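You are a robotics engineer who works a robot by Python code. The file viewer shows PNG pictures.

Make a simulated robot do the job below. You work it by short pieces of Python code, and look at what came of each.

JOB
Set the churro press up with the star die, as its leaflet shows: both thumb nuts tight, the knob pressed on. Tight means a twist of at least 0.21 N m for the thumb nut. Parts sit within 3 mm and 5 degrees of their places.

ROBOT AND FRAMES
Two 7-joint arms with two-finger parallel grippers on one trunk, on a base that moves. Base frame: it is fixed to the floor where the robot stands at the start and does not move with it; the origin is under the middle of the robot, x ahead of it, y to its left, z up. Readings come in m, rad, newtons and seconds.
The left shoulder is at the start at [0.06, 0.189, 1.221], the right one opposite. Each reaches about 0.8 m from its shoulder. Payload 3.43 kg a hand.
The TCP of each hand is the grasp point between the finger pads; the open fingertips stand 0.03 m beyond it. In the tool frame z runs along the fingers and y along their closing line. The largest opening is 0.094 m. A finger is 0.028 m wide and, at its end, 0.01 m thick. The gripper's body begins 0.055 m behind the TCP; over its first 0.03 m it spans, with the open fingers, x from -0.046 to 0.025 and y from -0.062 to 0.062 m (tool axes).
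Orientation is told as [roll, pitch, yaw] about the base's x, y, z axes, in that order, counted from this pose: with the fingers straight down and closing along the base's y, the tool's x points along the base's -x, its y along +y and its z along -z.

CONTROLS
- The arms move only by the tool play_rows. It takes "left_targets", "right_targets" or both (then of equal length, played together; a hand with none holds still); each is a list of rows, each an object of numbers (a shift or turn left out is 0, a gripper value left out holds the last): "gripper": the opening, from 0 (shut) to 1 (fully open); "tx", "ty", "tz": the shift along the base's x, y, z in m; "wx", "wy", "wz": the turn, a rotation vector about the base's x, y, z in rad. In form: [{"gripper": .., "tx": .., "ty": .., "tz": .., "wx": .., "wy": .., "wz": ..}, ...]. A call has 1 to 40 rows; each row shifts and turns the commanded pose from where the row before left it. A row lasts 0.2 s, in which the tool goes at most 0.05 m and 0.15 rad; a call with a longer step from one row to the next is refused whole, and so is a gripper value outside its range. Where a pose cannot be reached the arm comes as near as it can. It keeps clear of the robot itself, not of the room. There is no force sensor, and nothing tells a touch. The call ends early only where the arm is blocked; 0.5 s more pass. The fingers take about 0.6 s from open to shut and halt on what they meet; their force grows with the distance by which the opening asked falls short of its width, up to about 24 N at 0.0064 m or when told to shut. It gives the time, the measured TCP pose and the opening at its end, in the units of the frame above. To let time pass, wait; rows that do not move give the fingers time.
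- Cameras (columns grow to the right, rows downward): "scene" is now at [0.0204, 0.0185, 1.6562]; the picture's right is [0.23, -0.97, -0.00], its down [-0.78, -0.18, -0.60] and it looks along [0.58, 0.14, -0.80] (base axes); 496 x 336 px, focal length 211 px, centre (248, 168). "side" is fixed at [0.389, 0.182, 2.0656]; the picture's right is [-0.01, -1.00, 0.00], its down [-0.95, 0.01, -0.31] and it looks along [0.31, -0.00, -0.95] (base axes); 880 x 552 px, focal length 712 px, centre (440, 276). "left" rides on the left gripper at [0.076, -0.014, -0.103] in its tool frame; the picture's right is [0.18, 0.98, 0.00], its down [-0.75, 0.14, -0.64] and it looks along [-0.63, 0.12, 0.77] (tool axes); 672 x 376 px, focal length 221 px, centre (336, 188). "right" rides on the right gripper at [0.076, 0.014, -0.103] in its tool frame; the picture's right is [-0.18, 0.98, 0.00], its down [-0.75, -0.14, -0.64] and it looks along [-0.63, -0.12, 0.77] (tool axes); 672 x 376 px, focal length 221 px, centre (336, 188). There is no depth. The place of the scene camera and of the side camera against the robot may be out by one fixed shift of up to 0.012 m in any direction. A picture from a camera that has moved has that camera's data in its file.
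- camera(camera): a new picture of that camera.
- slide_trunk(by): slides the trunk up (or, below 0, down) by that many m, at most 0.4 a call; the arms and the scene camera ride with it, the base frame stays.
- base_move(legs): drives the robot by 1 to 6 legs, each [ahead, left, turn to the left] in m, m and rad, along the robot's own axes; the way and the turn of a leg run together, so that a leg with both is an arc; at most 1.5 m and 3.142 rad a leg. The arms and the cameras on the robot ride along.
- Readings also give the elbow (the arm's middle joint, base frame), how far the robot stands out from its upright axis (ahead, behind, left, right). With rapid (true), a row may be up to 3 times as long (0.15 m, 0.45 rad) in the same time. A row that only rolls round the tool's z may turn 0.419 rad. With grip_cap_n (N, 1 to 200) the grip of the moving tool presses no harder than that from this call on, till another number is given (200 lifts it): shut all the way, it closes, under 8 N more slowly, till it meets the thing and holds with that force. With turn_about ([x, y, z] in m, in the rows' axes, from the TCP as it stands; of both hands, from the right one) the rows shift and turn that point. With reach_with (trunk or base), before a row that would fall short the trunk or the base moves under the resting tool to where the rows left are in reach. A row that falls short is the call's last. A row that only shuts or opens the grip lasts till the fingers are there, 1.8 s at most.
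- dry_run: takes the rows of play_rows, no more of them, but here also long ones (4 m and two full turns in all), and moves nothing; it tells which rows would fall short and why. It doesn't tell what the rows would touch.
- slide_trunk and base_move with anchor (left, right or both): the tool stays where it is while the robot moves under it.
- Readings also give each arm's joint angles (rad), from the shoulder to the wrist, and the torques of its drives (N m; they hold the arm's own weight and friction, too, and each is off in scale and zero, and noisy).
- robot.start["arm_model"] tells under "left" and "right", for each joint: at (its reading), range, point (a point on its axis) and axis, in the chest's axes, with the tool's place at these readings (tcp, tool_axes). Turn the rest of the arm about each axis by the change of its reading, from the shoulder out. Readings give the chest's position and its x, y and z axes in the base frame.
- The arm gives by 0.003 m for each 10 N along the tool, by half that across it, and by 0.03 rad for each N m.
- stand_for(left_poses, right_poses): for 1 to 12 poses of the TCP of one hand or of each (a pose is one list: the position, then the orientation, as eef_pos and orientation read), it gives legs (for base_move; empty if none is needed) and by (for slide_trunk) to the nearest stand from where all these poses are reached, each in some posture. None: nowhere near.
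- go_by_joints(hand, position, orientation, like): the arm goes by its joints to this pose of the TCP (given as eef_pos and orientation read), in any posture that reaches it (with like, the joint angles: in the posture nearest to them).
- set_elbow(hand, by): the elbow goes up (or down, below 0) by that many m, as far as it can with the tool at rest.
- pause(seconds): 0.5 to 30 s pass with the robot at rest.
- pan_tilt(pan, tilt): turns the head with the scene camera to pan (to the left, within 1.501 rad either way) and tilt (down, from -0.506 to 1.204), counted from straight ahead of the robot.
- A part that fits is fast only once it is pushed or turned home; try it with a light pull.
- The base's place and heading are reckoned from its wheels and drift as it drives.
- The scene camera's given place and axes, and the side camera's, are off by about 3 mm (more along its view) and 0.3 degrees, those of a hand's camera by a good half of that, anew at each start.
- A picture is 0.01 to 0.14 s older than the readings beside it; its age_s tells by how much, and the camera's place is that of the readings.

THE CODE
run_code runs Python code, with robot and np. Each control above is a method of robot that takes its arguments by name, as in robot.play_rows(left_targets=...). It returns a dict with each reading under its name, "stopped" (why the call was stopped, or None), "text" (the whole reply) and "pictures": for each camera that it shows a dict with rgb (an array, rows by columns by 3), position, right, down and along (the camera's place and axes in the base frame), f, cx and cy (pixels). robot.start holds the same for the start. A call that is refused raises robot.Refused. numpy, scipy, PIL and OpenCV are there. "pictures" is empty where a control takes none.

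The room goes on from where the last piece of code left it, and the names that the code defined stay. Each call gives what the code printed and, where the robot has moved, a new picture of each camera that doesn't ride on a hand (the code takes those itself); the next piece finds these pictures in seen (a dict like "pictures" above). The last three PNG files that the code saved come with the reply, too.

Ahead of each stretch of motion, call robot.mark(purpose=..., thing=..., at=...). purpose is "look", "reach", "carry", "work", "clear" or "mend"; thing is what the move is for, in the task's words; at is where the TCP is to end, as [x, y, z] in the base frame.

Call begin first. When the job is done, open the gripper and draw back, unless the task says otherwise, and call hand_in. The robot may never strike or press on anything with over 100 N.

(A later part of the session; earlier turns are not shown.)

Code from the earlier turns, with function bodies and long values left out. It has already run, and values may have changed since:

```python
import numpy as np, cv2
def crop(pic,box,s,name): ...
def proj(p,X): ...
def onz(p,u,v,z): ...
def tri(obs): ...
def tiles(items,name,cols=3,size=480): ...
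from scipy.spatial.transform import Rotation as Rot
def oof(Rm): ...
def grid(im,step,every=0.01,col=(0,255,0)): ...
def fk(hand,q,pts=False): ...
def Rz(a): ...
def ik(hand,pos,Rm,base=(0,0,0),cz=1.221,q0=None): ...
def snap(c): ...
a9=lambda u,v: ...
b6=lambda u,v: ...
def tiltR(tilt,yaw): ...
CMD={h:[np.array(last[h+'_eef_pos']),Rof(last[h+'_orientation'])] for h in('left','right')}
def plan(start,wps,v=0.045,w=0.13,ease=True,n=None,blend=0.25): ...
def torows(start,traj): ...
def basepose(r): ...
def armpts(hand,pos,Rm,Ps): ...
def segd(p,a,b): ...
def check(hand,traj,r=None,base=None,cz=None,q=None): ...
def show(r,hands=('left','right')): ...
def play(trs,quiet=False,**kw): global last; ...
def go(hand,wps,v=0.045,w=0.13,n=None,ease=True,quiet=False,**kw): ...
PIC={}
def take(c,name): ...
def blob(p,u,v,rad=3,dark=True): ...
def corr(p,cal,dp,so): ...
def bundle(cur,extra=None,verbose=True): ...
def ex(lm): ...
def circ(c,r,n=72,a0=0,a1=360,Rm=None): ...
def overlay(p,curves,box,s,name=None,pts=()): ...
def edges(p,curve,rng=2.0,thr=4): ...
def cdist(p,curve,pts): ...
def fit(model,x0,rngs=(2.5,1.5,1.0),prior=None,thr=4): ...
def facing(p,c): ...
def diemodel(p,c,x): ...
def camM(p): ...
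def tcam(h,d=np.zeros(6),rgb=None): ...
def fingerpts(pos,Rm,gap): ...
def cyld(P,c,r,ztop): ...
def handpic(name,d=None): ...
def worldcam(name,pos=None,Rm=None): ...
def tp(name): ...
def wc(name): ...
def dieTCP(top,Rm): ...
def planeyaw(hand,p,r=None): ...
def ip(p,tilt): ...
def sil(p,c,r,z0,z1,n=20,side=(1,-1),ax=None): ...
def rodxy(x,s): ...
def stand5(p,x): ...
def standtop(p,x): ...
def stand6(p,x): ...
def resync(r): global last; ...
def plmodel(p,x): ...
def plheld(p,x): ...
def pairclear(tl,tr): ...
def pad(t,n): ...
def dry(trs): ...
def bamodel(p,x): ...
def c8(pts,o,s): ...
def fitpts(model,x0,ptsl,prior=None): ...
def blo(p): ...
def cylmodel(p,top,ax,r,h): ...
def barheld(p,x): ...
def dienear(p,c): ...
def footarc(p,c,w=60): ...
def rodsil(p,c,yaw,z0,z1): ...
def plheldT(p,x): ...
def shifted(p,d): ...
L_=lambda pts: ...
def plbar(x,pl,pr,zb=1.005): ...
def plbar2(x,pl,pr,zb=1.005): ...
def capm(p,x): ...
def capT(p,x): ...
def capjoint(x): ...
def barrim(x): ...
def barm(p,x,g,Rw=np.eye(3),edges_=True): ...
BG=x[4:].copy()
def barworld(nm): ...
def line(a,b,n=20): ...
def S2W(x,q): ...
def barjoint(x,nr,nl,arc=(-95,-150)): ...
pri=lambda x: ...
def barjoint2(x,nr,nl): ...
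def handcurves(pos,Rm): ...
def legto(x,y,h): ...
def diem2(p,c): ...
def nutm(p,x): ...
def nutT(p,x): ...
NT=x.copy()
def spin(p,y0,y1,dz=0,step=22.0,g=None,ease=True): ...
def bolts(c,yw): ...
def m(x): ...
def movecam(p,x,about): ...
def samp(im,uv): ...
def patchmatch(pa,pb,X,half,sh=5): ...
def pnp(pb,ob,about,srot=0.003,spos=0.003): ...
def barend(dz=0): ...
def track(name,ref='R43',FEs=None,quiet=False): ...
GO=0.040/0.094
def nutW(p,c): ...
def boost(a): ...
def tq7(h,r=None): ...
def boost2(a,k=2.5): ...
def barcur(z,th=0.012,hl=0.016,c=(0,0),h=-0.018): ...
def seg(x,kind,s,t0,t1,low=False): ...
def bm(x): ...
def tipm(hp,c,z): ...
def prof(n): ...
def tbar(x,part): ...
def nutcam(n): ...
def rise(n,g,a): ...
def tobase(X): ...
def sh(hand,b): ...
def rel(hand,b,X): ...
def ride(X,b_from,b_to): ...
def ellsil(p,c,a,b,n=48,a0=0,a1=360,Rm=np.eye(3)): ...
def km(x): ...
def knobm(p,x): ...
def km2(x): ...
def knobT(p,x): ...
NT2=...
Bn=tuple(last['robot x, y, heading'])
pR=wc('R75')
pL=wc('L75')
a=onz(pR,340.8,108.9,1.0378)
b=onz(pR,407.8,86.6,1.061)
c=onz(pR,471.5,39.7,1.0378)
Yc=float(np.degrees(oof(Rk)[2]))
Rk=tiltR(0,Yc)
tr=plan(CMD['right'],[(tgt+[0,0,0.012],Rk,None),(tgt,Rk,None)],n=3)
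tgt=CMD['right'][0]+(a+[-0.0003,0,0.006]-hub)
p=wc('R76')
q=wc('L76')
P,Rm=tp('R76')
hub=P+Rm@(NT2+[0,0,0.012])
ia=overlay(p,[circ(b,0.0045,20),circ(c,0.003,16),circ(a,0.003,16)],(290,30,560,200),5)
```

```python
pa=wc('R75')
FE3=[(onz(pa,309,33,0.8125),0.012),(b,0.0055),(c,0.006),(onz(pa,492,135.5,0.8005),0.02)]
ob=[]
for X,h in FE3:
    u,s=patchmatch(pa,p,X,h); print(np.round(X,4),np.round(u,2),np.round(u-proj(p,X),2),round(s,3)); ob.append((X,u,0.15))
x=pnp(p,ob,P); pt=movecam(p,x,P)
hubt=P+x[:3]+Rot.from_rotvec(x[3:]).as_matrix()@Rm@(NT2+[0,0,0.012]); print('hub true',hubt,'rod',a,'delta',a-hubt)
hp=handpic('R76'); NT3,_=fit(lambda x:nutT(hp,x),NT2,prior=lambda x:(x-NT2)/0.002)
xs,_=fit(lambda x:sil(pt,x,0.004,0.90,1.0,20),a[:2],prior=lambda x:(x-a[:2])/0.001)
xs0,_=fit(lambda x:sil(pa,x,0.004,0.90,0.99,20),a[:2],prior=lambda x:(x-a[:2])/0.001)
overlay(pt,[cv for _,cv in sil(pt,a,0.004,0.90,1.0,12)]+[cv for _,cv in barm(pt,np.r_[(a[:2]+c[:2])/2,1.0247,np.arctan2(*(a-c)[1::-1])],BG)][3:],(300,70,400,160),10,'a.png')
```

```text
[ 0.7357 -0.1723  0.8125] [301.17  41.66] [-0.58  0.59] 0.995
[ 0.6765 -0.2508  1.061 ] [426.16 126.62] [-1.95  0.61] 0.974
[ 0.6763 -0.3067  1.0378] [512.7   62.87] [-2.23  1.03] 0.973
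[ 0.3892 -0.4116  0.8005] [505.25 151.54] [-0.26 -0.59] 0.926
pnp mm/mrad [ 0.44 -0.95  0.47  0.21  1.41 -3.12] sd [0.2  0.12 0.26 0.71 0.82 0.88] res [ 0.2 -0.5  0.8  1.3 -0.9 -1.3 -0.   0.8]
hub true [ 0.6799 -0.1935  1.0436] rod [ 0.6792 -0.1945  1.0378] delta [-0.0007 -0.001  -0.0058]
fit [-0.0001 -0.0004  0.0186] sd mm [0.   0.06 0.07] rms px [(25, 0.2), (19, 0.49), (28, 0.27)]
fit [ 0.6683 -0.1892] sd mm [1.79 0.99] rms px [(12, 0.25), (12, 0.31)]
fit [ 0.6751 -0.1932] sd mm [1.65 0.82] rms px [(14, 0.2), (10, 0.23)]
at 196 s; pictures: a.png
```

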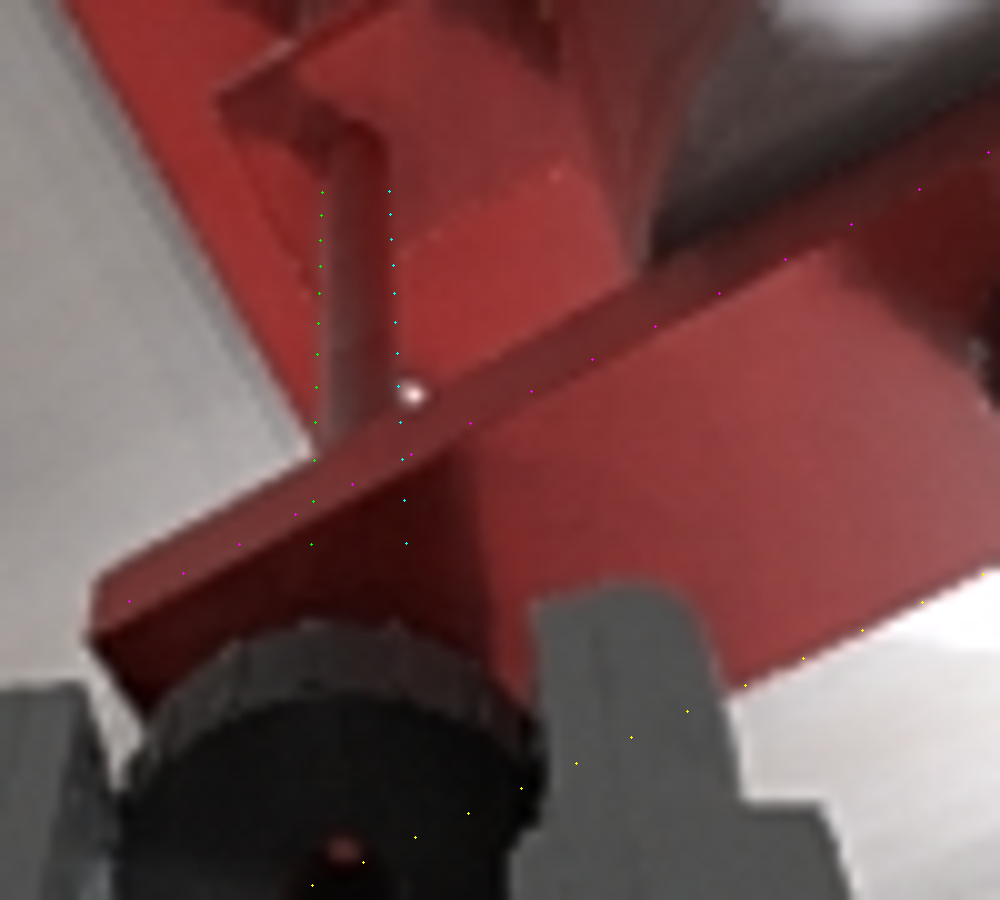

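```python
pc=CMD['right'][0]+[-0.0012,-0.0010,0]
tr=[(np.r_[pc[:2],z],Rk,None) for z in (1.0705,1.068,1.066,1.0635,1.061)]
r=play({'right':tr}); pc=CMD['right'][0].copy()
take('right','R77'); take('left','L77')
def where(name):
    p=wc(name); P,Rm=tp(name); ob=[]
    for X,h in FE3:
        u0=proj(p,X)
        if not(8<u0[0]<664 and 8<u0[1]<368): continue
        u,s=patchmatch(pa,p,X,h)
        if s>0.9: ob.append((X,u,0.15))
    x=pnp(p,ob,P); hp=handpic(name); nt,_=fit(lambda x:nutT(hp,x),NT2,prior=lambda x:(x-NT2)/[0.002,0.002,0.0004])
    top=P+x[:3]+Rot.from_rotvec(x[3:]).as_matrix()@Rm@nt; print(name,len(ob),'TCP',P+x[:3],'nut top',top,'rod',a); return top
where('R77')
tiles([(PIC['R77']['rgb'],(350,140),50),(PIC['L77']['rgb'],(165,208),36)],'a.png',2,650)
```

```text
right [0.6797, -0.1933, 1.0636] [0.006, 0.002, 2.809] gap 0.0272 
  q [0.012, 0.414, 0.592, 2.121, -0.33, 0.017, -2.529] tq [0.0, -11.47, -6.88, -0.99, 0.06, 0.01, -0.06] elb [0.6358, -0.1884, 1.5392]
  cmd [ 0.6744 -0.1938  1.061 ] [0.     0.     2.8029]  diff [0.0053 0.0005 0.0026] [-0.0063  0.0001  0.0061]
t 197.1 stopped None base [0.3639, 0.0089, -0.042] chest [0.3717, 0.0105, 1.3372]
pnp mm/mrad [-0.55 -1.38 -0.49 -0.32  1.16 -1.94] sd [0.15 0.1  0.22 0.68 0.65 0.74] res [ 0.7 -0.2  0.2  1.1 -0.3 -1.2 -0.4  0.3]
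fit [-0.0002 -0.0005  0.0187] sd mm [0.15 0.07 0.25] rms px [(25, 0.2), (13, 0.45), (30, 0.27)]
R77 4 TCP [ 0.6792 -0.1947  1.0631] nut top [ 0.6791 -0.1943  1.0444] rod [ 0.6792 -0.1945  1.0378]
at 197 s; pictures: scene, side, a.png
```

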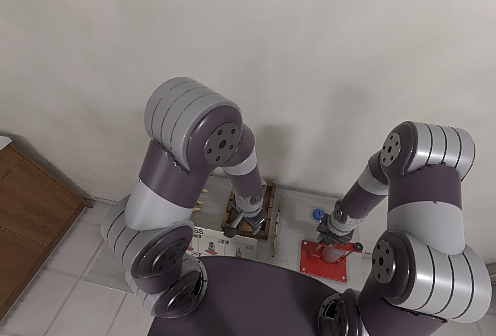

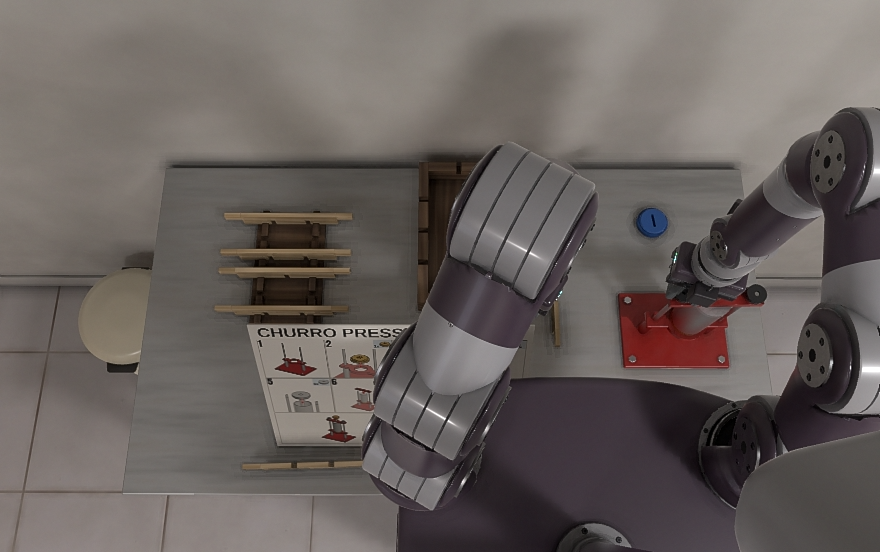

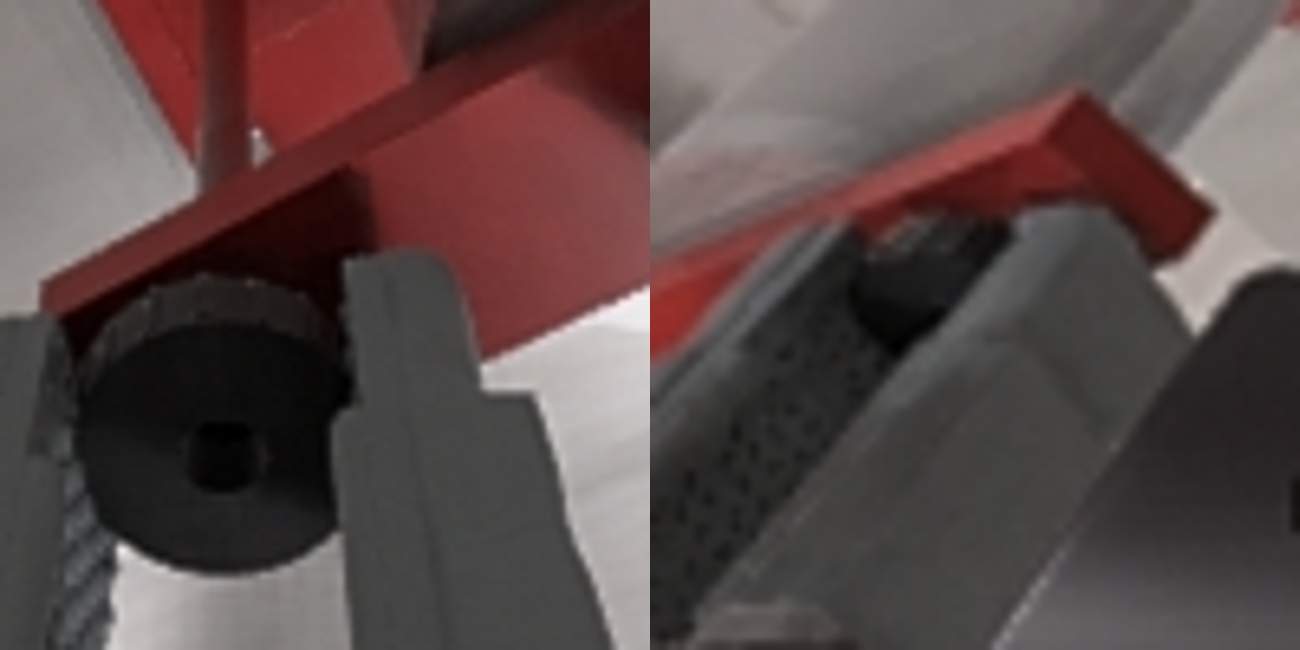

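```python
robot.mark(purpose='work',thing='second thumb nut',at=[0.679,-0.194,1.058])
pc=np.r_[pc[:2],1.058]
tr=[(pc,Rk,None)]+spin(pc,Yc,Yc-485,-0.0012,step=23.5)
assert dry({'right':tr})
r=play({'right':tr}); Yc-=485; pc=CMD['right'][0].copy(); NL_ang=485
take('right','R78'); print(np.diff(prof('R78')))
tiles([(boost2(PIC['R78']['rgb']),(335,150),36),(PIC['R78']['rgb'],(300,130),130)],'a.png',2,650)
```

```text
every row is in reach
right [0.6784, -0.1932, 1.0601] [0.007, 0.005, 0.631] gap 0.0271 
  q [0.016, 0.494, 0.489, 2.175, 2.88, 0.009, 2.717] tq [-0.89, -10.53, -5.21, -0.95, 0.13, 0.05, -0.04] elb [0.6509, -0.1939, 1.5386]
  cmd [ 0.6744 -0.1938  1.0568] [0.     0.     0.6212]  diff [0.004  0.0006 0.0033] [0.0027 0.0082 0.0098]
t 202.1 stopped None base [0.3639, 0.0089, -0.042] chest [0.3714, 0.0103, 1.3373]
[17.011]
at 202 s; pictures: scene, side, a.png
```

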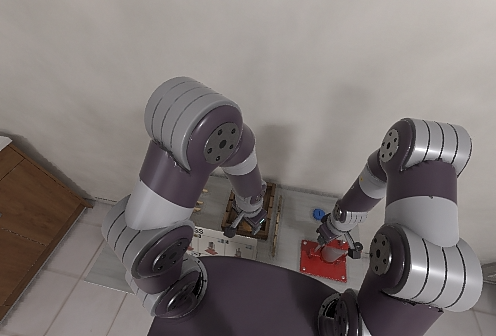

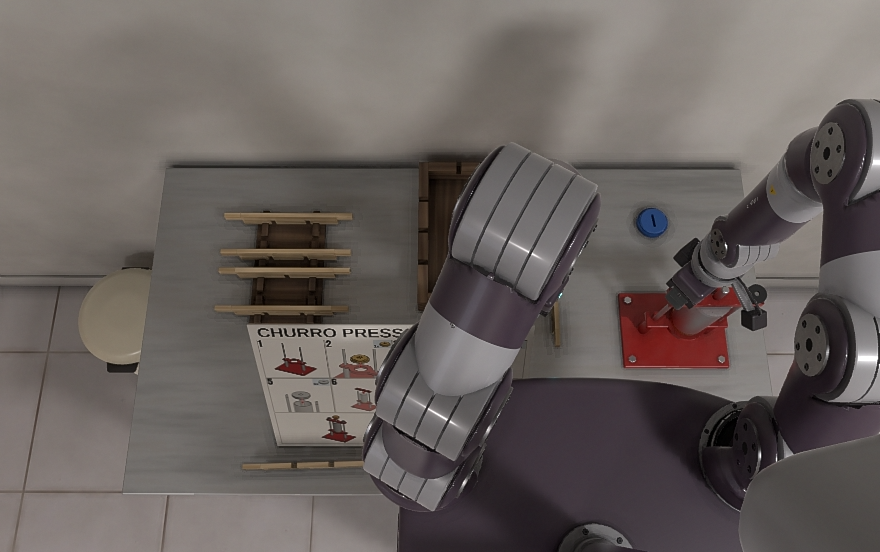

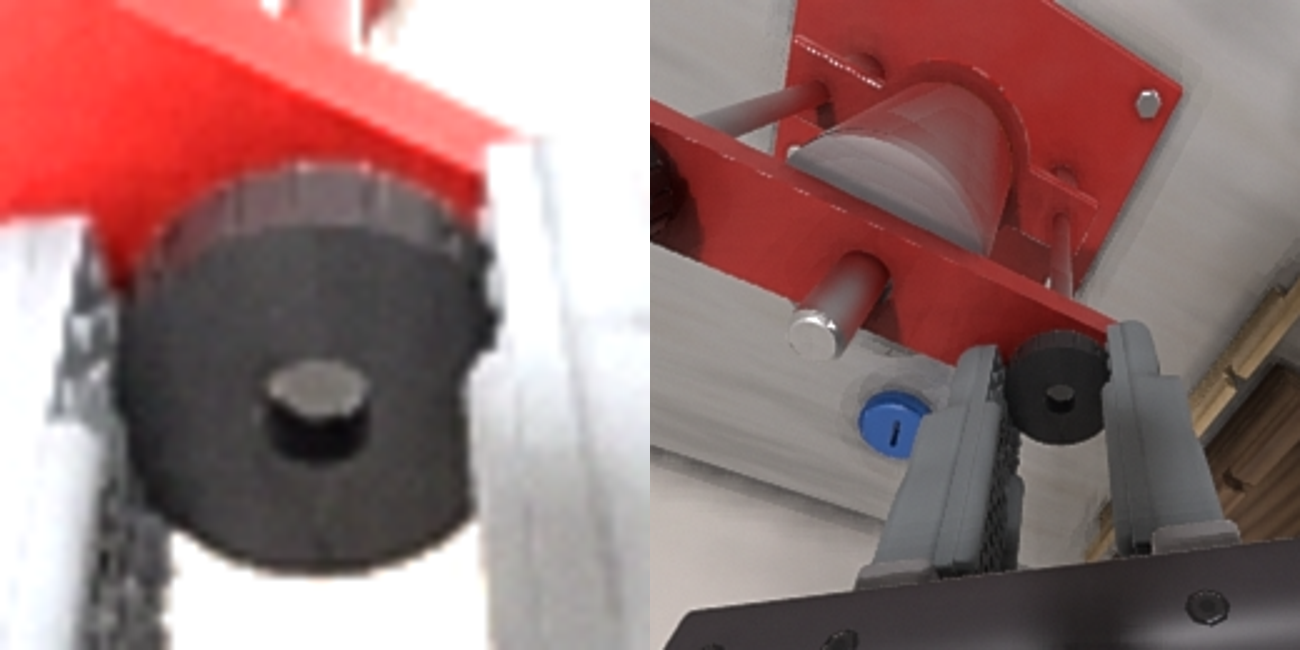

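```python
def regrip(back,z,name):
    global Yc,pc
    pc=np.r_[pc[:2],z]
    tr=[(pc,CMD['right'][1],GO)]+spin(pc,Yc,Yc+back,0,step=23.5)
    assert dry({'right':tr})
    play({'right':tr}); Yc+=back
    take('right',name); hp=handpic(name)
    xb,_=fit(lambda x:nutT(hp,x),NT,prior=lambda x:(x-NT)/[0.003,0.003,0.001])
    off=tp(name)[1]@(xb-[-0.0002,-0.0004,0]); print('off',off); return off
off=regrip(635,1.0595,'R79')
assert np.linalg.norm(off[:2])<0.0025
pc=pc+np.r_[0.5*off[:2],0]
tr=[(pc,CMD['right'][1],0.0)]+spin(pc,Yc,Yc-630,-0.0022,step=23.5)
assert dry({'right':tr})
r=play({'right':tr}); Yc-=630; pc=CMD['right'][0].copy(); NL_ang+=630
take('right','R80'); print(np.diff(prof('R80')))
tiles([(boost2(PIC['R80']['rgb']),(335,150),36),(PIC['R80']['rgb'],(260,130),130)],'a.png',2,650)
```

```text
every row is in reach
right [0.6789, -0.1922, 1.0614] [0.002, 0.005, -0.853] gap 0.0401 
  q [0.016, 0.442, 0.52, 2.173, -2.454, -0.009, -3.032] tq [0.35, -11.36, -6.21, -0.95, 0.05, -0.15, -0.06] elb [0.6399, -0.1924, 1.5346]
  cmd [ 0.6744 -0.1938  1.0595] [ 0.      0.     -0.8623]  diff [0.0045 0.0016 0.0019] [0.0051 0.0018 0.0093]
t 208.5 stopped None base [0.3639, 0.0089, -0.042] chest [0.3713, 0.0105, 1.3301]
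fit [0.0003 0.0003 0.0199] sd mm [0.32 0.12 0.57] rms px [(6, 0.55), (8, 0.36), (10, 0.39)]
off [ 0.0002  0.0009 -0.0199]
every row is in reach
right [0.6788, -0.1954, 1.0598] [0.003, 0.008, 0.703] gap 0.0271 
  q [0.01, 0.468, 0.49, 2.183, 2.494, -0.009, 3.035] tq [-2.11, -12.61, -6.51, -1.38, 0.1, 1.35, -0.08] elb [0.6442, -0.1905, 1.5368]
  cmd [ 0.6745 -0.1933  1.0573] [0.     0.     0.7085]  diff [ 0.0043 -0.0021  0.0025] [-0.0029  0.008  -0.0055]
t 215.0 stopped None base [0.3638, 0.009, -0.042] chest [0.3699, 0.0084, 1.3303]
[15.4347]
at 215 s; pictures: scene, side, a.png
```

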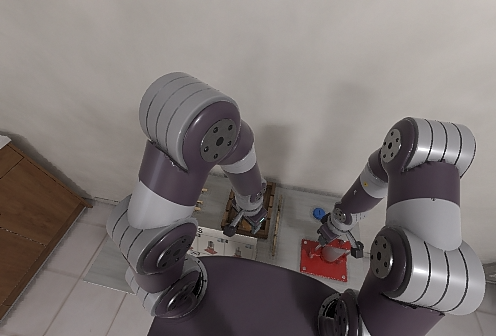

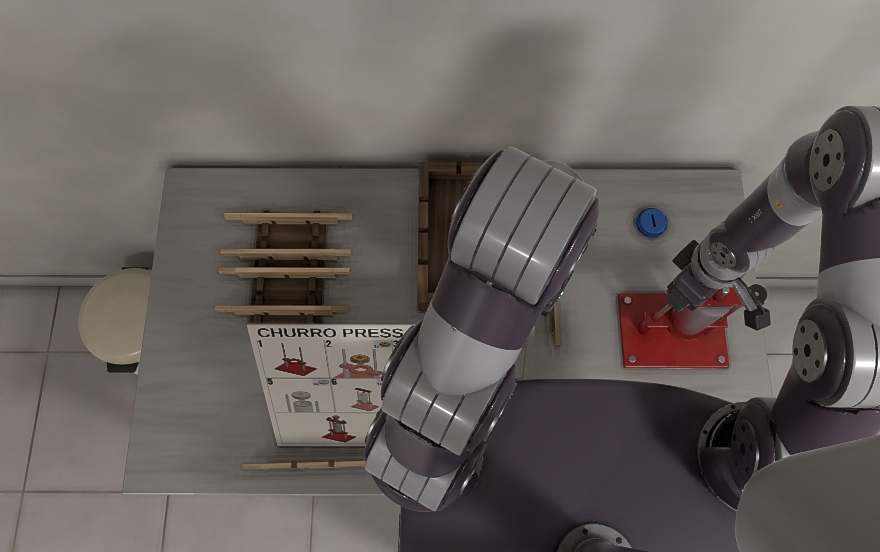

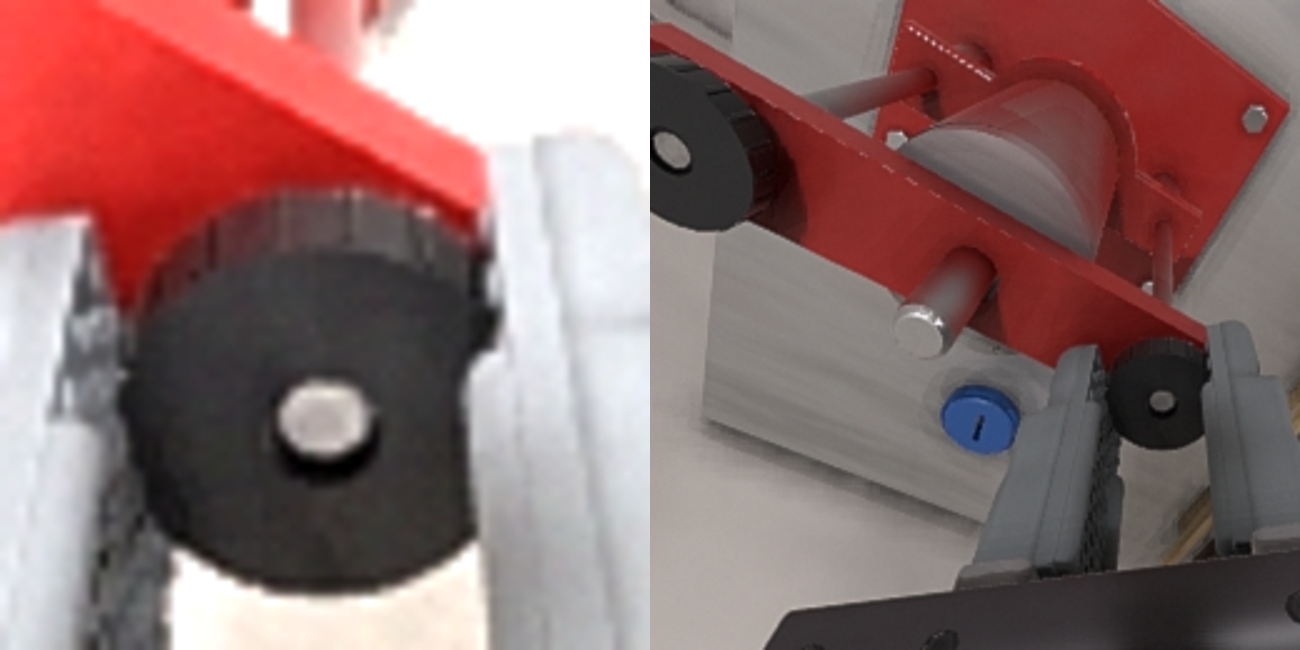

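```python
off=regrip(600,1.0578,'R81')
hp=handpic('R81'); xb,_=fit(lambda x:nutT(hp,x),NT,prior=lambda x:(x-NT)/[0.003,0.003,0.001])
overlay(hp,[cv for _,cv in nutT(hp,xb)],(270,90,410,200),7,'a.png')
```

```text
every row is in reach
right [0.6785, -0.1924, 1.0595] [0.002, 0.004, -1.377] gap 0.0403 
  q [0.01, 0.457, 0.49, 2.19, -1.927, -0.003, -3.03] tq [-0.34, -10.63, -6.49, -1.05, 0.11, -0.02, -0.02] elb [0.643, -0.1914, 1.5348]
  cmd [ 0.6745 -0.1933  1.0578] [ 0.      0.     -1.3859]  diff [0.004  0.0009 0.0017] [ 0.0043 -0.0012  0.0089]
t 221.5 stopped None base [0.3639, 0.0089, -0.042] chest [0.3716, 0.0112, 1.3285]
fit [0.0057 0.0011 0.0107] sd mm [0.26 0.12 0.45] rms px [(11, 0.51), (9, 0.39), (10, 0.27)]
off [ 0.0003  0.0061 -0.0107]
fit [0.0057 0.0011 0.0107] sd mm [0.26 0.12 0.45] rms px [(11, 0.51), (9, 0.39), (10, 0.27)]
at 221 s; pictures: scene, side, a.png
```

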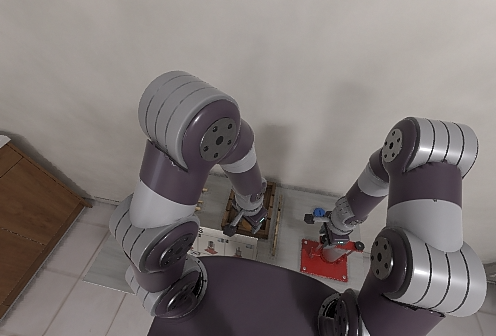

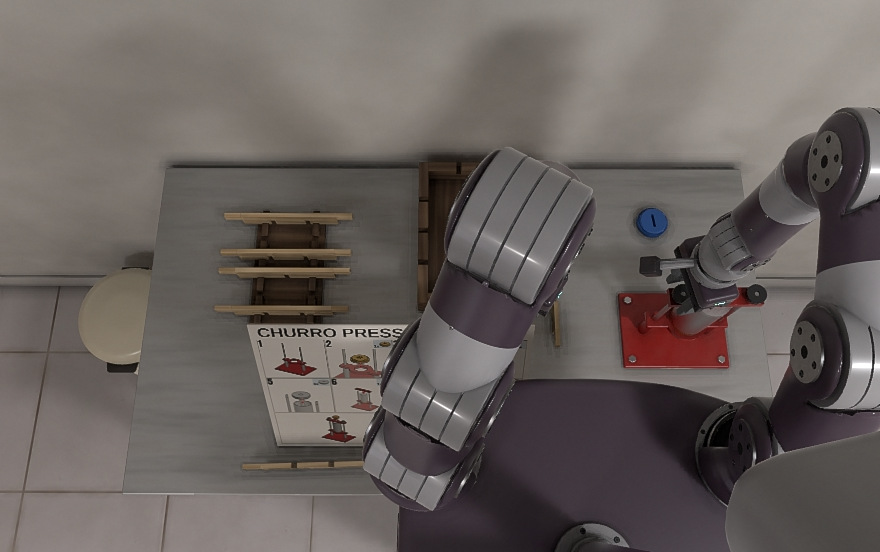

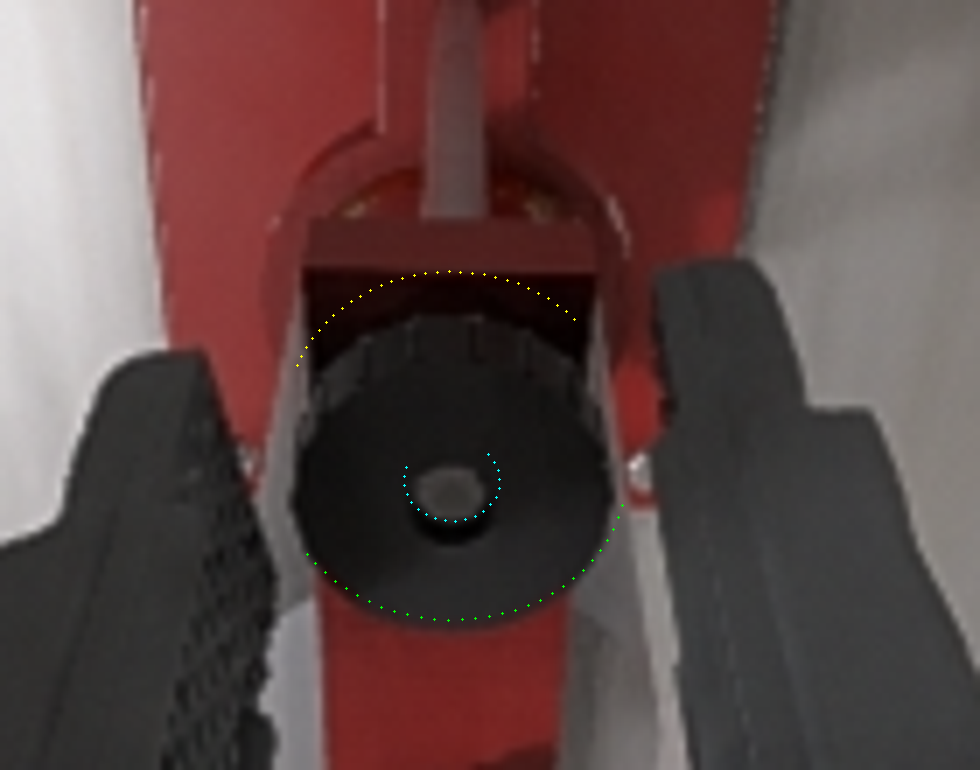

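```python
g0=np.array([-0.0027,-0.0003,0.0198])
xb,_=fit(lambda x:nutT(hp,x),g0,rngs=(1.5,1.0),prior=lambda x:(x-g0)/[0.003,0.003,0.0005])
off=tp('R81')[1]@(xb-[-0.0002,-0.0004,0]); print(off)
overlay(hp,[cv for _,cv in nutT(hp,xb)],(270,90,410,200),7,'a.png')
```

```text
fit [-0.0022 -0.0005  0.0193] sd mm [0.15 0.06 0.24] rms px [(30, 0.13), (14, 0.32), (28, 0.2)]
[ 0.0003 -0.0019 -0.0193]
at 221 s; pictures: a.png
```

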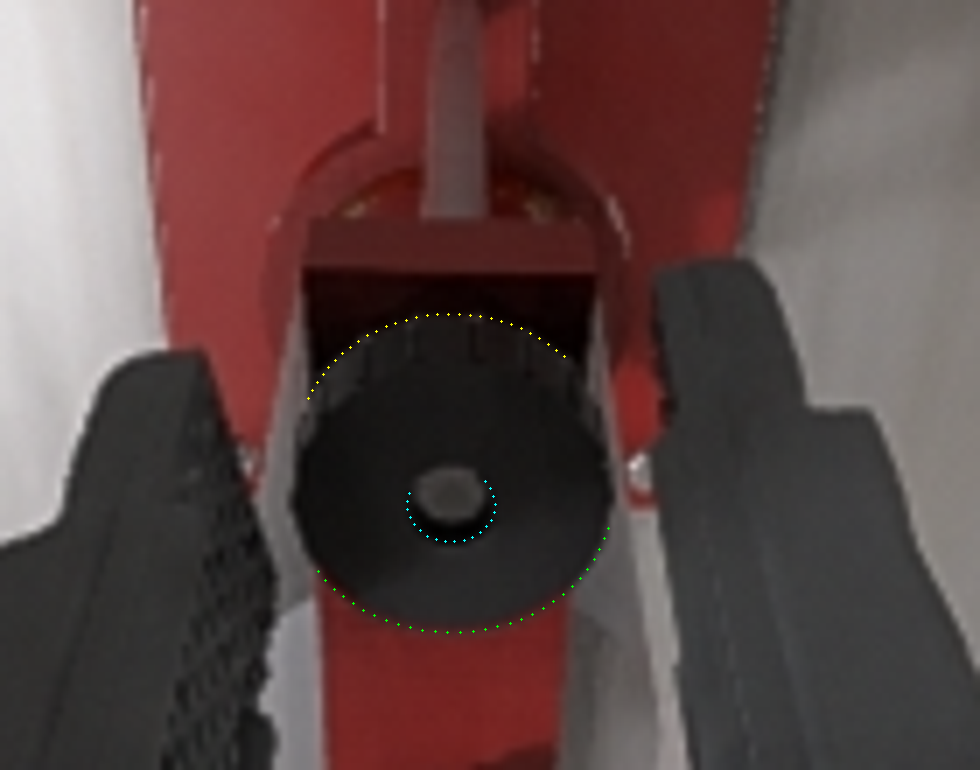

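```python
pc=pc+[0.0003,-0.0018,0.0005]
names=[]
for i,a_ in enumerate([330,50,50,50,50,50]):
    tr=([(pc,CMD['right'][1],None),(pc,CMD['right'][1],0.0)] if i==0 else [])+spin(pc,Yc,Yc-a_,-0.00125*a_/360*(1 if i==0 else 0.5),step=23.5 if i==0 else 17)
    r=play({'right':tr}); Yc-=a_; NL_ang+=a_; pc=CMD['right'][0].copy()
    nm='R82_%d'%i; take('right',nm); names.append(nm); t=tq7('right'); print('turned',NL_ang,'t7',t[6],'t5',t[4],'tip',np.diff(prof(nm)))
    if (t[6]>0.22 and t[4]>0.3) or r['stopped']: break
tiles([(boost2(PIC[n]['rgb']),(335,150),36) for n in names],'a.png',3,480)
```

```text
right [0.6772, -0.1932, 1.059] [0.004, 0.0, -0.867] gap 0.0288 
  q [0.019, 0.445, 0.504, 2.185, 0.84, 0.005, -0.031] tq [0.37, -13.43, -8.18, -2.44, 0.03, -0.2, -0.04] elb [0.6416, -0.1922, 1.5327]
  cmd [ 0.6748 -0.1951  1.0572] [ 0.      0.     -0.8623]  diff [0.0024 0.0019 0.0018] [ 0.0026 -0.003  -0.0047]
t 225.7 stopped None base [0.3639, 0.009, -0.042] chest [0.3715, 0.0112, 1.326]
turned 1445 t7 -0.04 t5 0.03 tip [14.6412]
right [0.6775, -0.1943, 1.0582] [0.001, 0.0, -1.729] gap 0.0271 
  q [0.016, 0.463, 0.48, 2.196, 1.253, 0.0, 0.421] tq [0.1, -12.25, -7.35, -2.36, 0.18, 0.19, 0.08] elb [0.6396, -0.1934, 1.5338]
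  cmd [ 0.6748 -0.1951  1.0571] [ 0.     0.    -1.735]  diff [0.0027 0.0008 0.0011] [-0.0002 -0.001   0.006 ]
t 226.8 stopped None base [0.3639, 0.0089, -0.042] chest [0.3705, 0.0103, 1.3279]
turned 1495 t7 0.08 t5 0.18 tip [15.0205]
right [0.6775, -0.1942, 1.0581] [0.001, 0.0, -2.597] gap 0.0269 
  q [0.017, 0.469, 0.469, 2.201, 1.67, -0.002, 0.871] tq [0.79, -12.49, -9.08, -3.12, 0.31, -0.1, 0.17] elb [0.6412, -0.1914, 1.5322]
  cmd [ 0.6748 -0.1951  1.057 ] [ 0.      0.     -2.6076]  diff [0.0027 0.0009 0.0011] [-0.0009 -0.0005  0.0106]
t 228.0 stopped None base [0.3639, 0.009, -0.042] chest [0.37, 0.0102, 1.326]
turned 1545 t7 0.17 t5 0.31 tip [14.3459]
right [0.6776, -0.1942, 1.058] [0.001, -0.004, 2.813] gap 0.0269 
  q [0.017, 0.478, 0.456, 2.21, 2.093, -0.002, 1.323] tq [1.44, -13.56, -8.22, -2.81, 0.39, -0.06, 0.23] elb [0.6412, -0.1914, 1.5322]
  cmd [ 0.6748 -0.1951  1.0569] [0.     0.     2.8029]  diff [0.0028 0.0009 0.0011] [0.0004 0.0041 0.0101]
t 229.2 stopped None base [0.3639, 0.009, -0.042] chest [0.3709, 0.0103, 1.3261]
turned 1595 t7 0.23 t5 0.39 tip [14.6827]
at 229 s; pictures: scene, side, a.png
```

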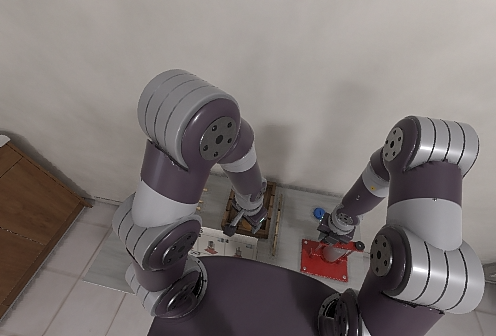

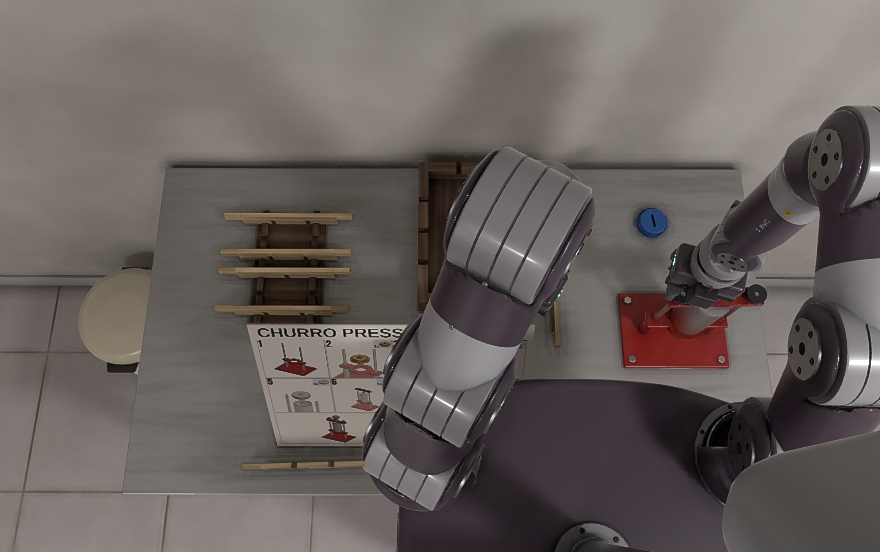

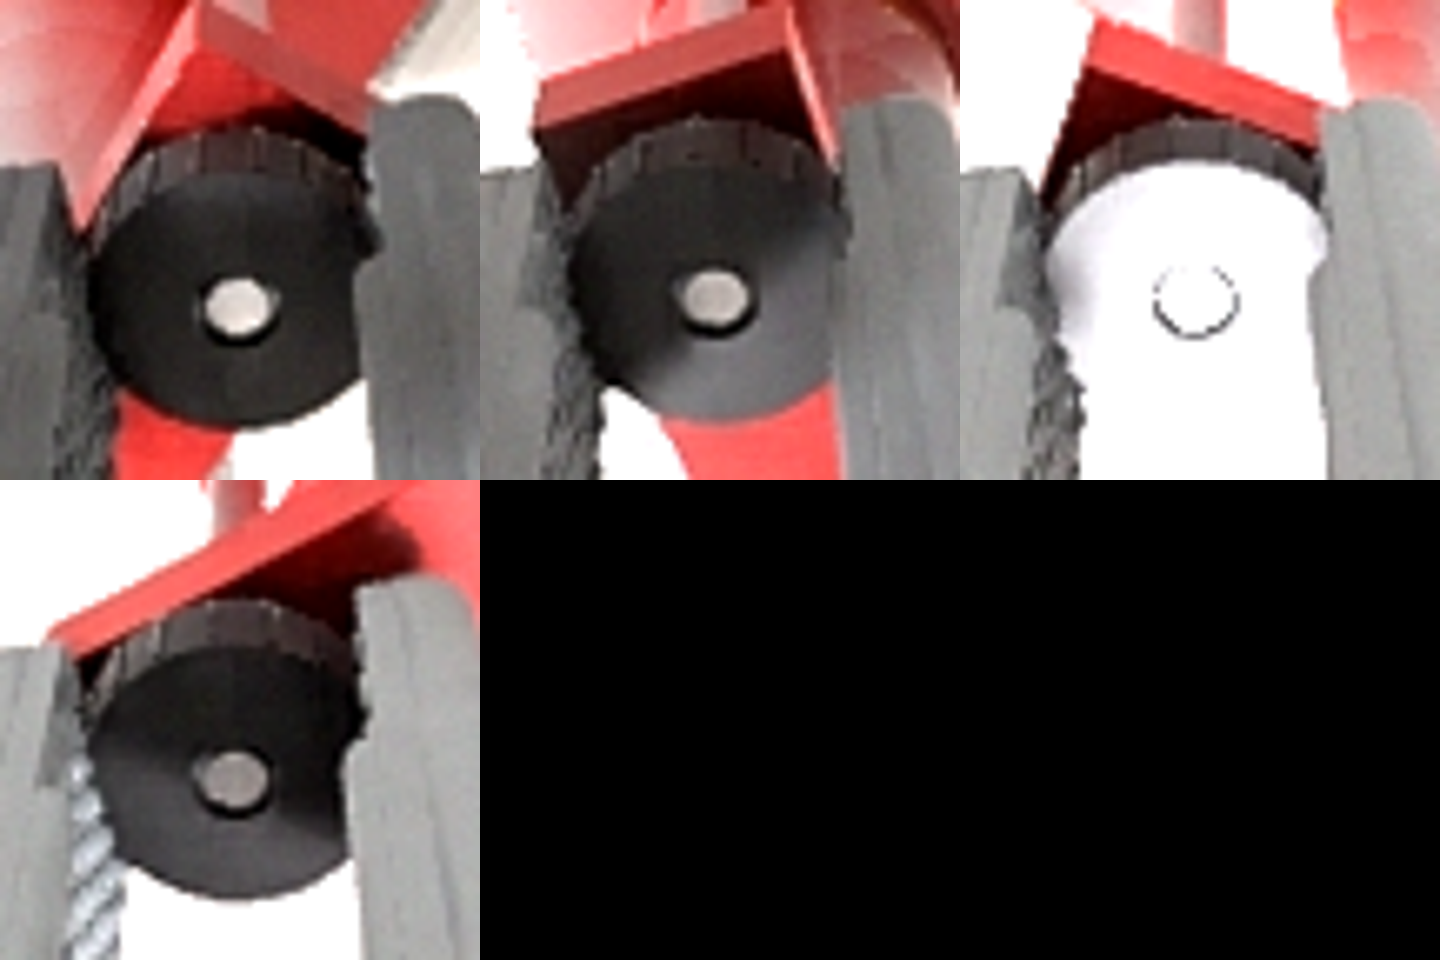

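```python
r=play({'right':spin(pc,Yc,Yc-25,0,step=13)}); Yc-=25; NL_ang+=25
take('right','R83'); take('left','L83'); take('side','D83')
tiles([(boost2(PIC[n]['rgb']),(335,150),36) for n in ['R82_3','R83']],'a.png',2,600)
pr=np.array([0.6719,-0.3073,1.0580]); Y1=Yc+235; Y2=Yc+362
def yl(t): return tiltR(0,Y1+(Y2-Y1)*t)
up=plan([pc,yl(0)],[(np.r_[pc[:2],1.108],yl(0),None),(np.r_[pr[:2],1.108],yl(0),None),(pr+[0,0,0.02],yl(0),None)],n=15)
tr=[(pc,CMD['right'][1],GO)]+spin(pc,Yc,Y1,0,step=23.5)+[(p_,yl((i+1)/15),None) for i,(p_,_,_) in enumerate(up)]
for t in tr[-15:]: print(np.round(t[0],3),end=' ')
print(len(tr)); dry({'right':tr+[(pr,yl(1),None)]})
```

```text
right [0.6782, -0.196, 1.058] [0.008, 0.0, 2.385] gap 0.0274 
  q [0.012, 0.475, 0.463, 2.203, 2.3, -0.007, 1.545] tq [-0.21, -12.34, -7.88, -1.54, 0.57, 0.15, 0.39] elb [0.6417, -0.192, 1.5336]
  cmd [ 0.6748 -0.1951  1.0569] [0.     0.     2.3666]  diff [ 0.0034 -0.0009  0.0011] [-0.0058  0.0055  0.0184]
t 230.4 stopped None base [0.3639, 0.0089, -0.042] chest [0.3707, 0.0098, 1.3262]
[ 0.675 -0.195  1.065] [ 0.675 -0.195  1.079] [ 0.675 -0.196  1.092] [ 0.675 -0.201  1.101] [ 0.674 -0.21   1.106] [ 0.674 -0.222  1.108] [ 0.674 -0.236  1.108] [ 0.673 -0.251  1.108] [ 0.673 -0.265  1.108] [ 0.673 -0.279  1.108] [ 0.672 -0.293  1.108] [ 0.672 -0.303  1.104] [ 0.672 -0.307  1.094] [ 0.672 -0.307  1.083] [ 0.672 -0.307  1.078] 27
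every row is in reach
at 230 s; pictures: scene, side, a.png
```

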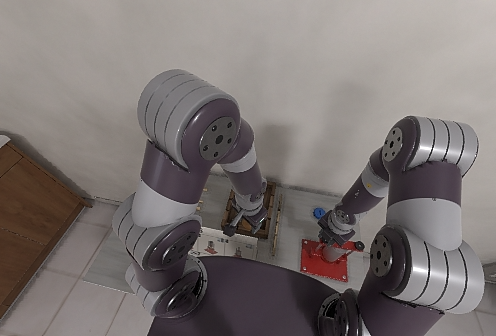

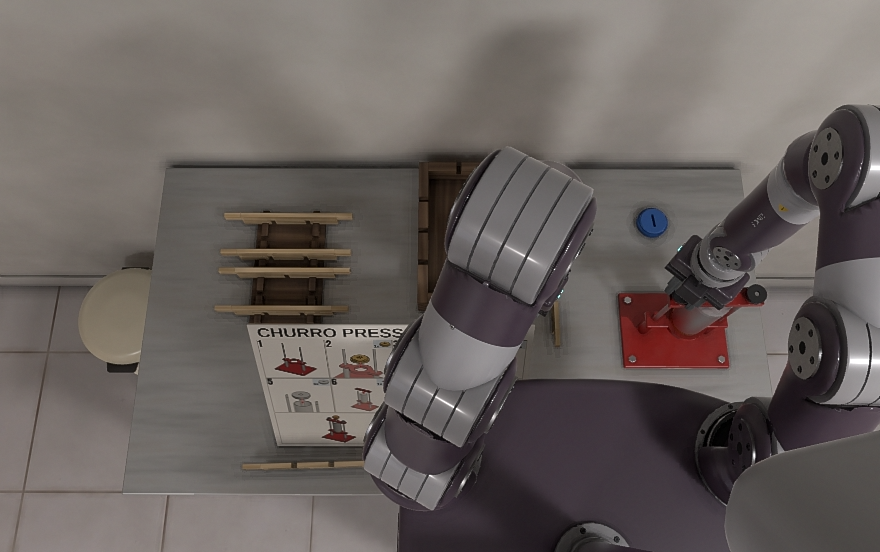

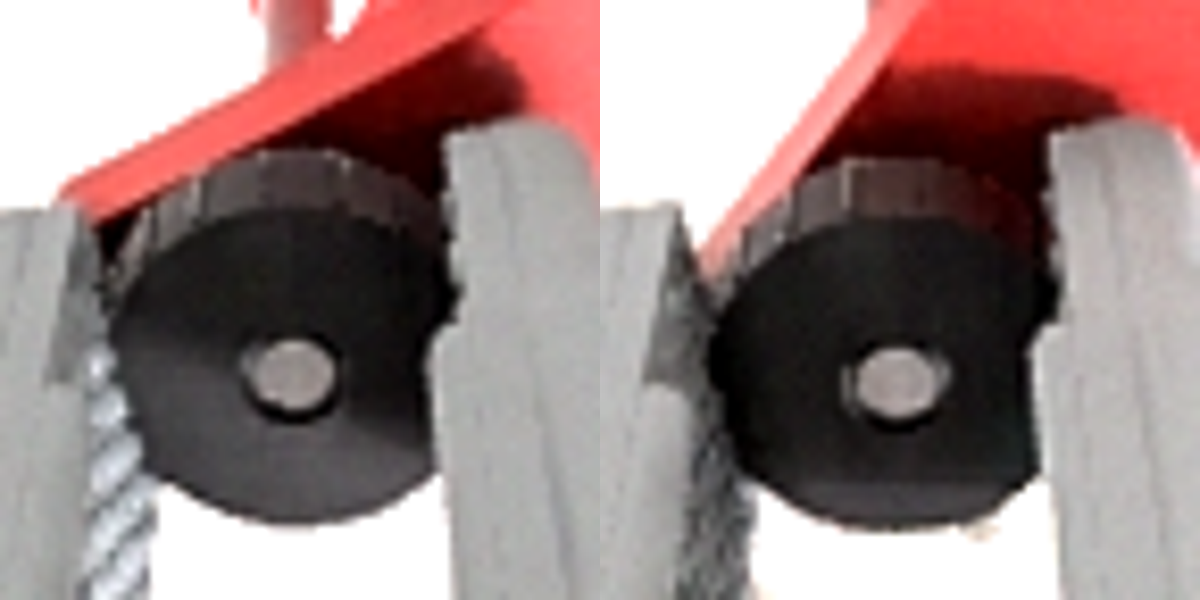

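```python
up=plan([pc,yl(0)],[(np.r_[pc[:2],1.108],yl(0),None),(np.r_[pr[:2],1.108],yl(0),None),(pr,yl(0),None)],n=15)
tr=[(pc,CMD['right'][1],GO)]+spin(pc,Yc,Y1,0,step=23.5)+[(p_,yl((i+1)/15),(0.043/0.094 if i==3 else None)) for i,(p_,_,_) in enumerate(up)]
assert dry({'right':tr})
robot.mark(purpose='reach',thing='first thumb nut',at=[0.676,-0.307,1.0595])
r=play({'right':tr}); Yc=Y2; pc=pr.copy()
take('right','R84'); take('left','L84'); hp=handpic('R84'); print(r['text'][r['text'].find('right joints allow'):][:90])
xb,_=fit(lambda x:nutT(hp,x),NT,rngs=(3,2,1),prior=lambda x:(x-NT)/[0.003,0.003,0.0007])
off=tp('R84')[1]@(xb-[-0.0002,-0.0004,0]); print(off)
overlay(hp,[cv for _,cv in nutT(hp,xb)],(200,70,420,250),5,'a.png')
```

```text
every row is in reach
right [0.6751, -0.3067, 1.0608] [0.0, 0.002, 2.412] gap 0.0435 
  q [0.424, 0.583, 0.305, 2.201, -0.065, 0.051, -2.812] tq [-0.04, -11.83, -6.37, -1.46, 0.1, -0.11, -0.09] elb [0.6294, -0.2822, 1.5343]
  cmd [ 0.6719 -0.3073  1.058 ] [0.     0.     2.4015]  diff [0.0032 0.0006 0.0028] [-0.0013 -0.0015  0.0105]
t 236.5 stopped None base [0.3639, 0.0089, -0.042] chest [0.3717, 0.0101, 1.3281]
right joints allow a turn about the tool's z of: [5.76, -2.094]
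trunk travel left (down, u
fit [ 0.0014 -0.0011  0.0186] sd mm [0.25 0.08 0.37] rms px [(30, 0.29), (7, 0.38), (12, 0.39)]
[ 0.0017 -0.0006 -0.0186]
at 236 s; pictures: scene, side, a.png
```

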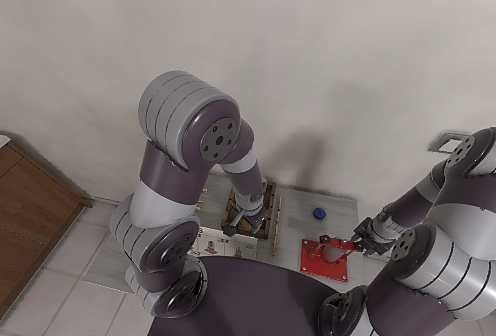

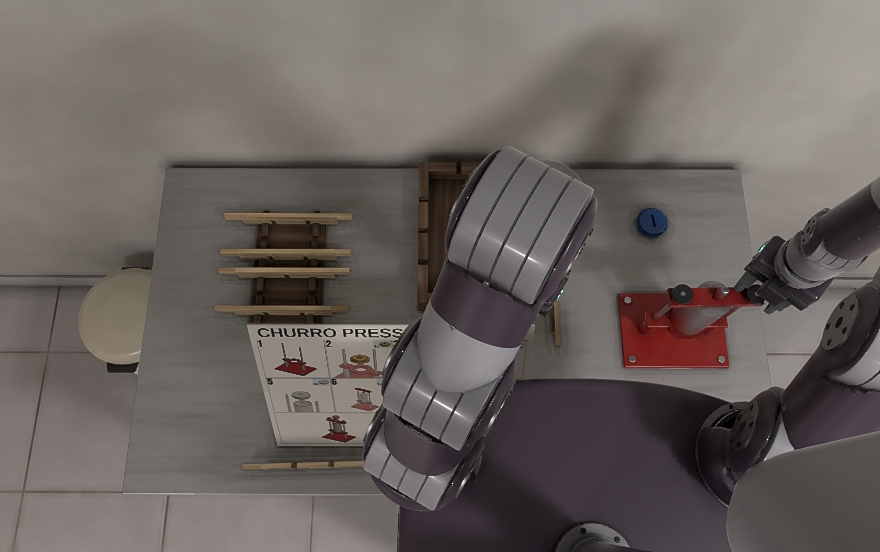

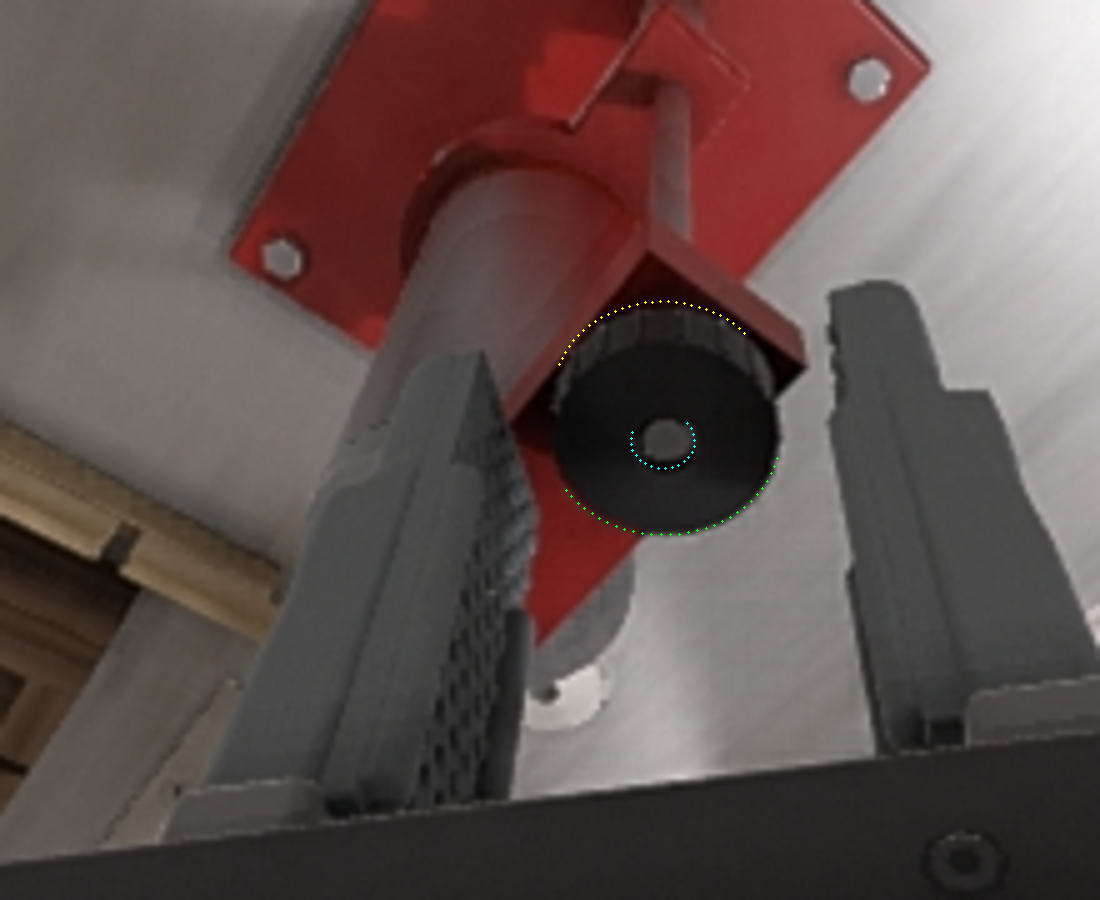

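```python
xb,_=fit(lambda x:nutT(hp,x)[:2],[0,-0.001,0.0205],rngs=(1.5,1),prior=lambda x:(x-[0,-0.001,0.0205])/[0.003,0.003,0.0003])
off=tp('R84')[1]@(xb-[-0.0002,-0.0004,0]); print(off)
pc=pc+np.r_[off[:2],-0.0003]
robot.mark(purpose='work',thing='first thumb nut',at=[0.676,-0.307,1.059])
names=[]; NR_ang=1330
for i,a_ in enumerate([70,50,50,50,30,30]):
    tr=([(pc,CMD['right'][1],None),(pc,CMD['right'][1],0.0)] if i==0 else [])+spin(pc,Yc,Yc-a_,-0.00125*a_/360,step=18)
    r=play({'right':tr}); Yc-=a_; NR_ang+=a_; pc=CMD['right'][0].copy()
    nm='R85_%d'%i; take('right',nm); names.append(nm); t=tq7('right'); print('turned',NR_ang,'t7',t[6],'t5',t[4],'tip',np.diff(prof(nm)))
    if t[6]>0.28 or r['stopped']: break
tiles([(boost2(PIC[n]['rgb']),(335,150),36) for n in names],'a.png',3,480)
```

```text
fit [-0.0003 -0.0012  0.0207] sd mm [0.28 0.08 0.35] rms px [(30, 0.16), (6, 0.39)]
[ 0.0005  0.0006 -0.0207]
right [0.6768, -0.3067, 1.0593] [0.002, 0.002, 1.185] gap 0.0267 
  q [0.424, 0.576, 0.326, 2.182, -0.024, 0.059, -1.625] tq [0.84, -12.1, -7.41, -2.52, 0.21, -0.23, 0.12] elb [0.628, -0.2846, 1.5333]
  cmd [ 0.6724 -0.3067  1.0575] [0.     0.     1.1797]  diff [ 0.0044 -0.      0.0018] [-0.0011  0.0026  0.0053]
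t 238.7 stopped None base [0.3639, 0.009, -0.042] chest [0.3712, 0.012, 1.3273]
turned 1400 t7 0.12 t5 0.21 tip [15.5953]
right [0.6767, -0.3068, 1.0592] [0.004, 0.003, 0.324] gap 0.0267 
  q [0.424, 0.581, 0.318, 2.187, 0.035, 0.059, -0.822] tq [-0.14, -13.2, -7.61, -2.38, 0.29, -0.34, 0.22] elb [0.6336, -0.2831, 1.5322]
  cmd [ 0.6724 -0.3067  1.0573] [0.     0.     0.3071]  diff [ 0.0043 -0.0001  0.0019] [0.0029 0.0041 0.0169]
t 239.9 stopped None base [0.3639, 0.0089, -0.042] chest [0.3715, 0.0104, 1.3281]
turned 1450 t7 0.22 t5 0.29 tip [14.8805]
right [0.6768, -0.3069, 1.0591] [0.005, 0.003, -0.55] gap 0.027 
  q [0.428, 0.623, 0.244, 2.227, 0.096, 0.049, -0.014] tq [-0.42, -12.07, -5.77, -0.95, 0.49, 0.03, 0.45] elb [0.6348, -0.2824, 1.5316]
  cmd [ 0.6724 -0.3067  1.0571] [ 0.      0.     -0.5656]  diff [ 0.0044 -0.0002  0.002 ] [ 0.0058 -0.0001  0.0156]
t 241.2 stopped None base [0.3639, 0.0089, -0.042] chest [0.3711, 0.0109, 1.3278]
turned 1500 t7 0.45 t5 0.49 tip [14.8365]
at 241 s; pictures: scene, side, a.png
```

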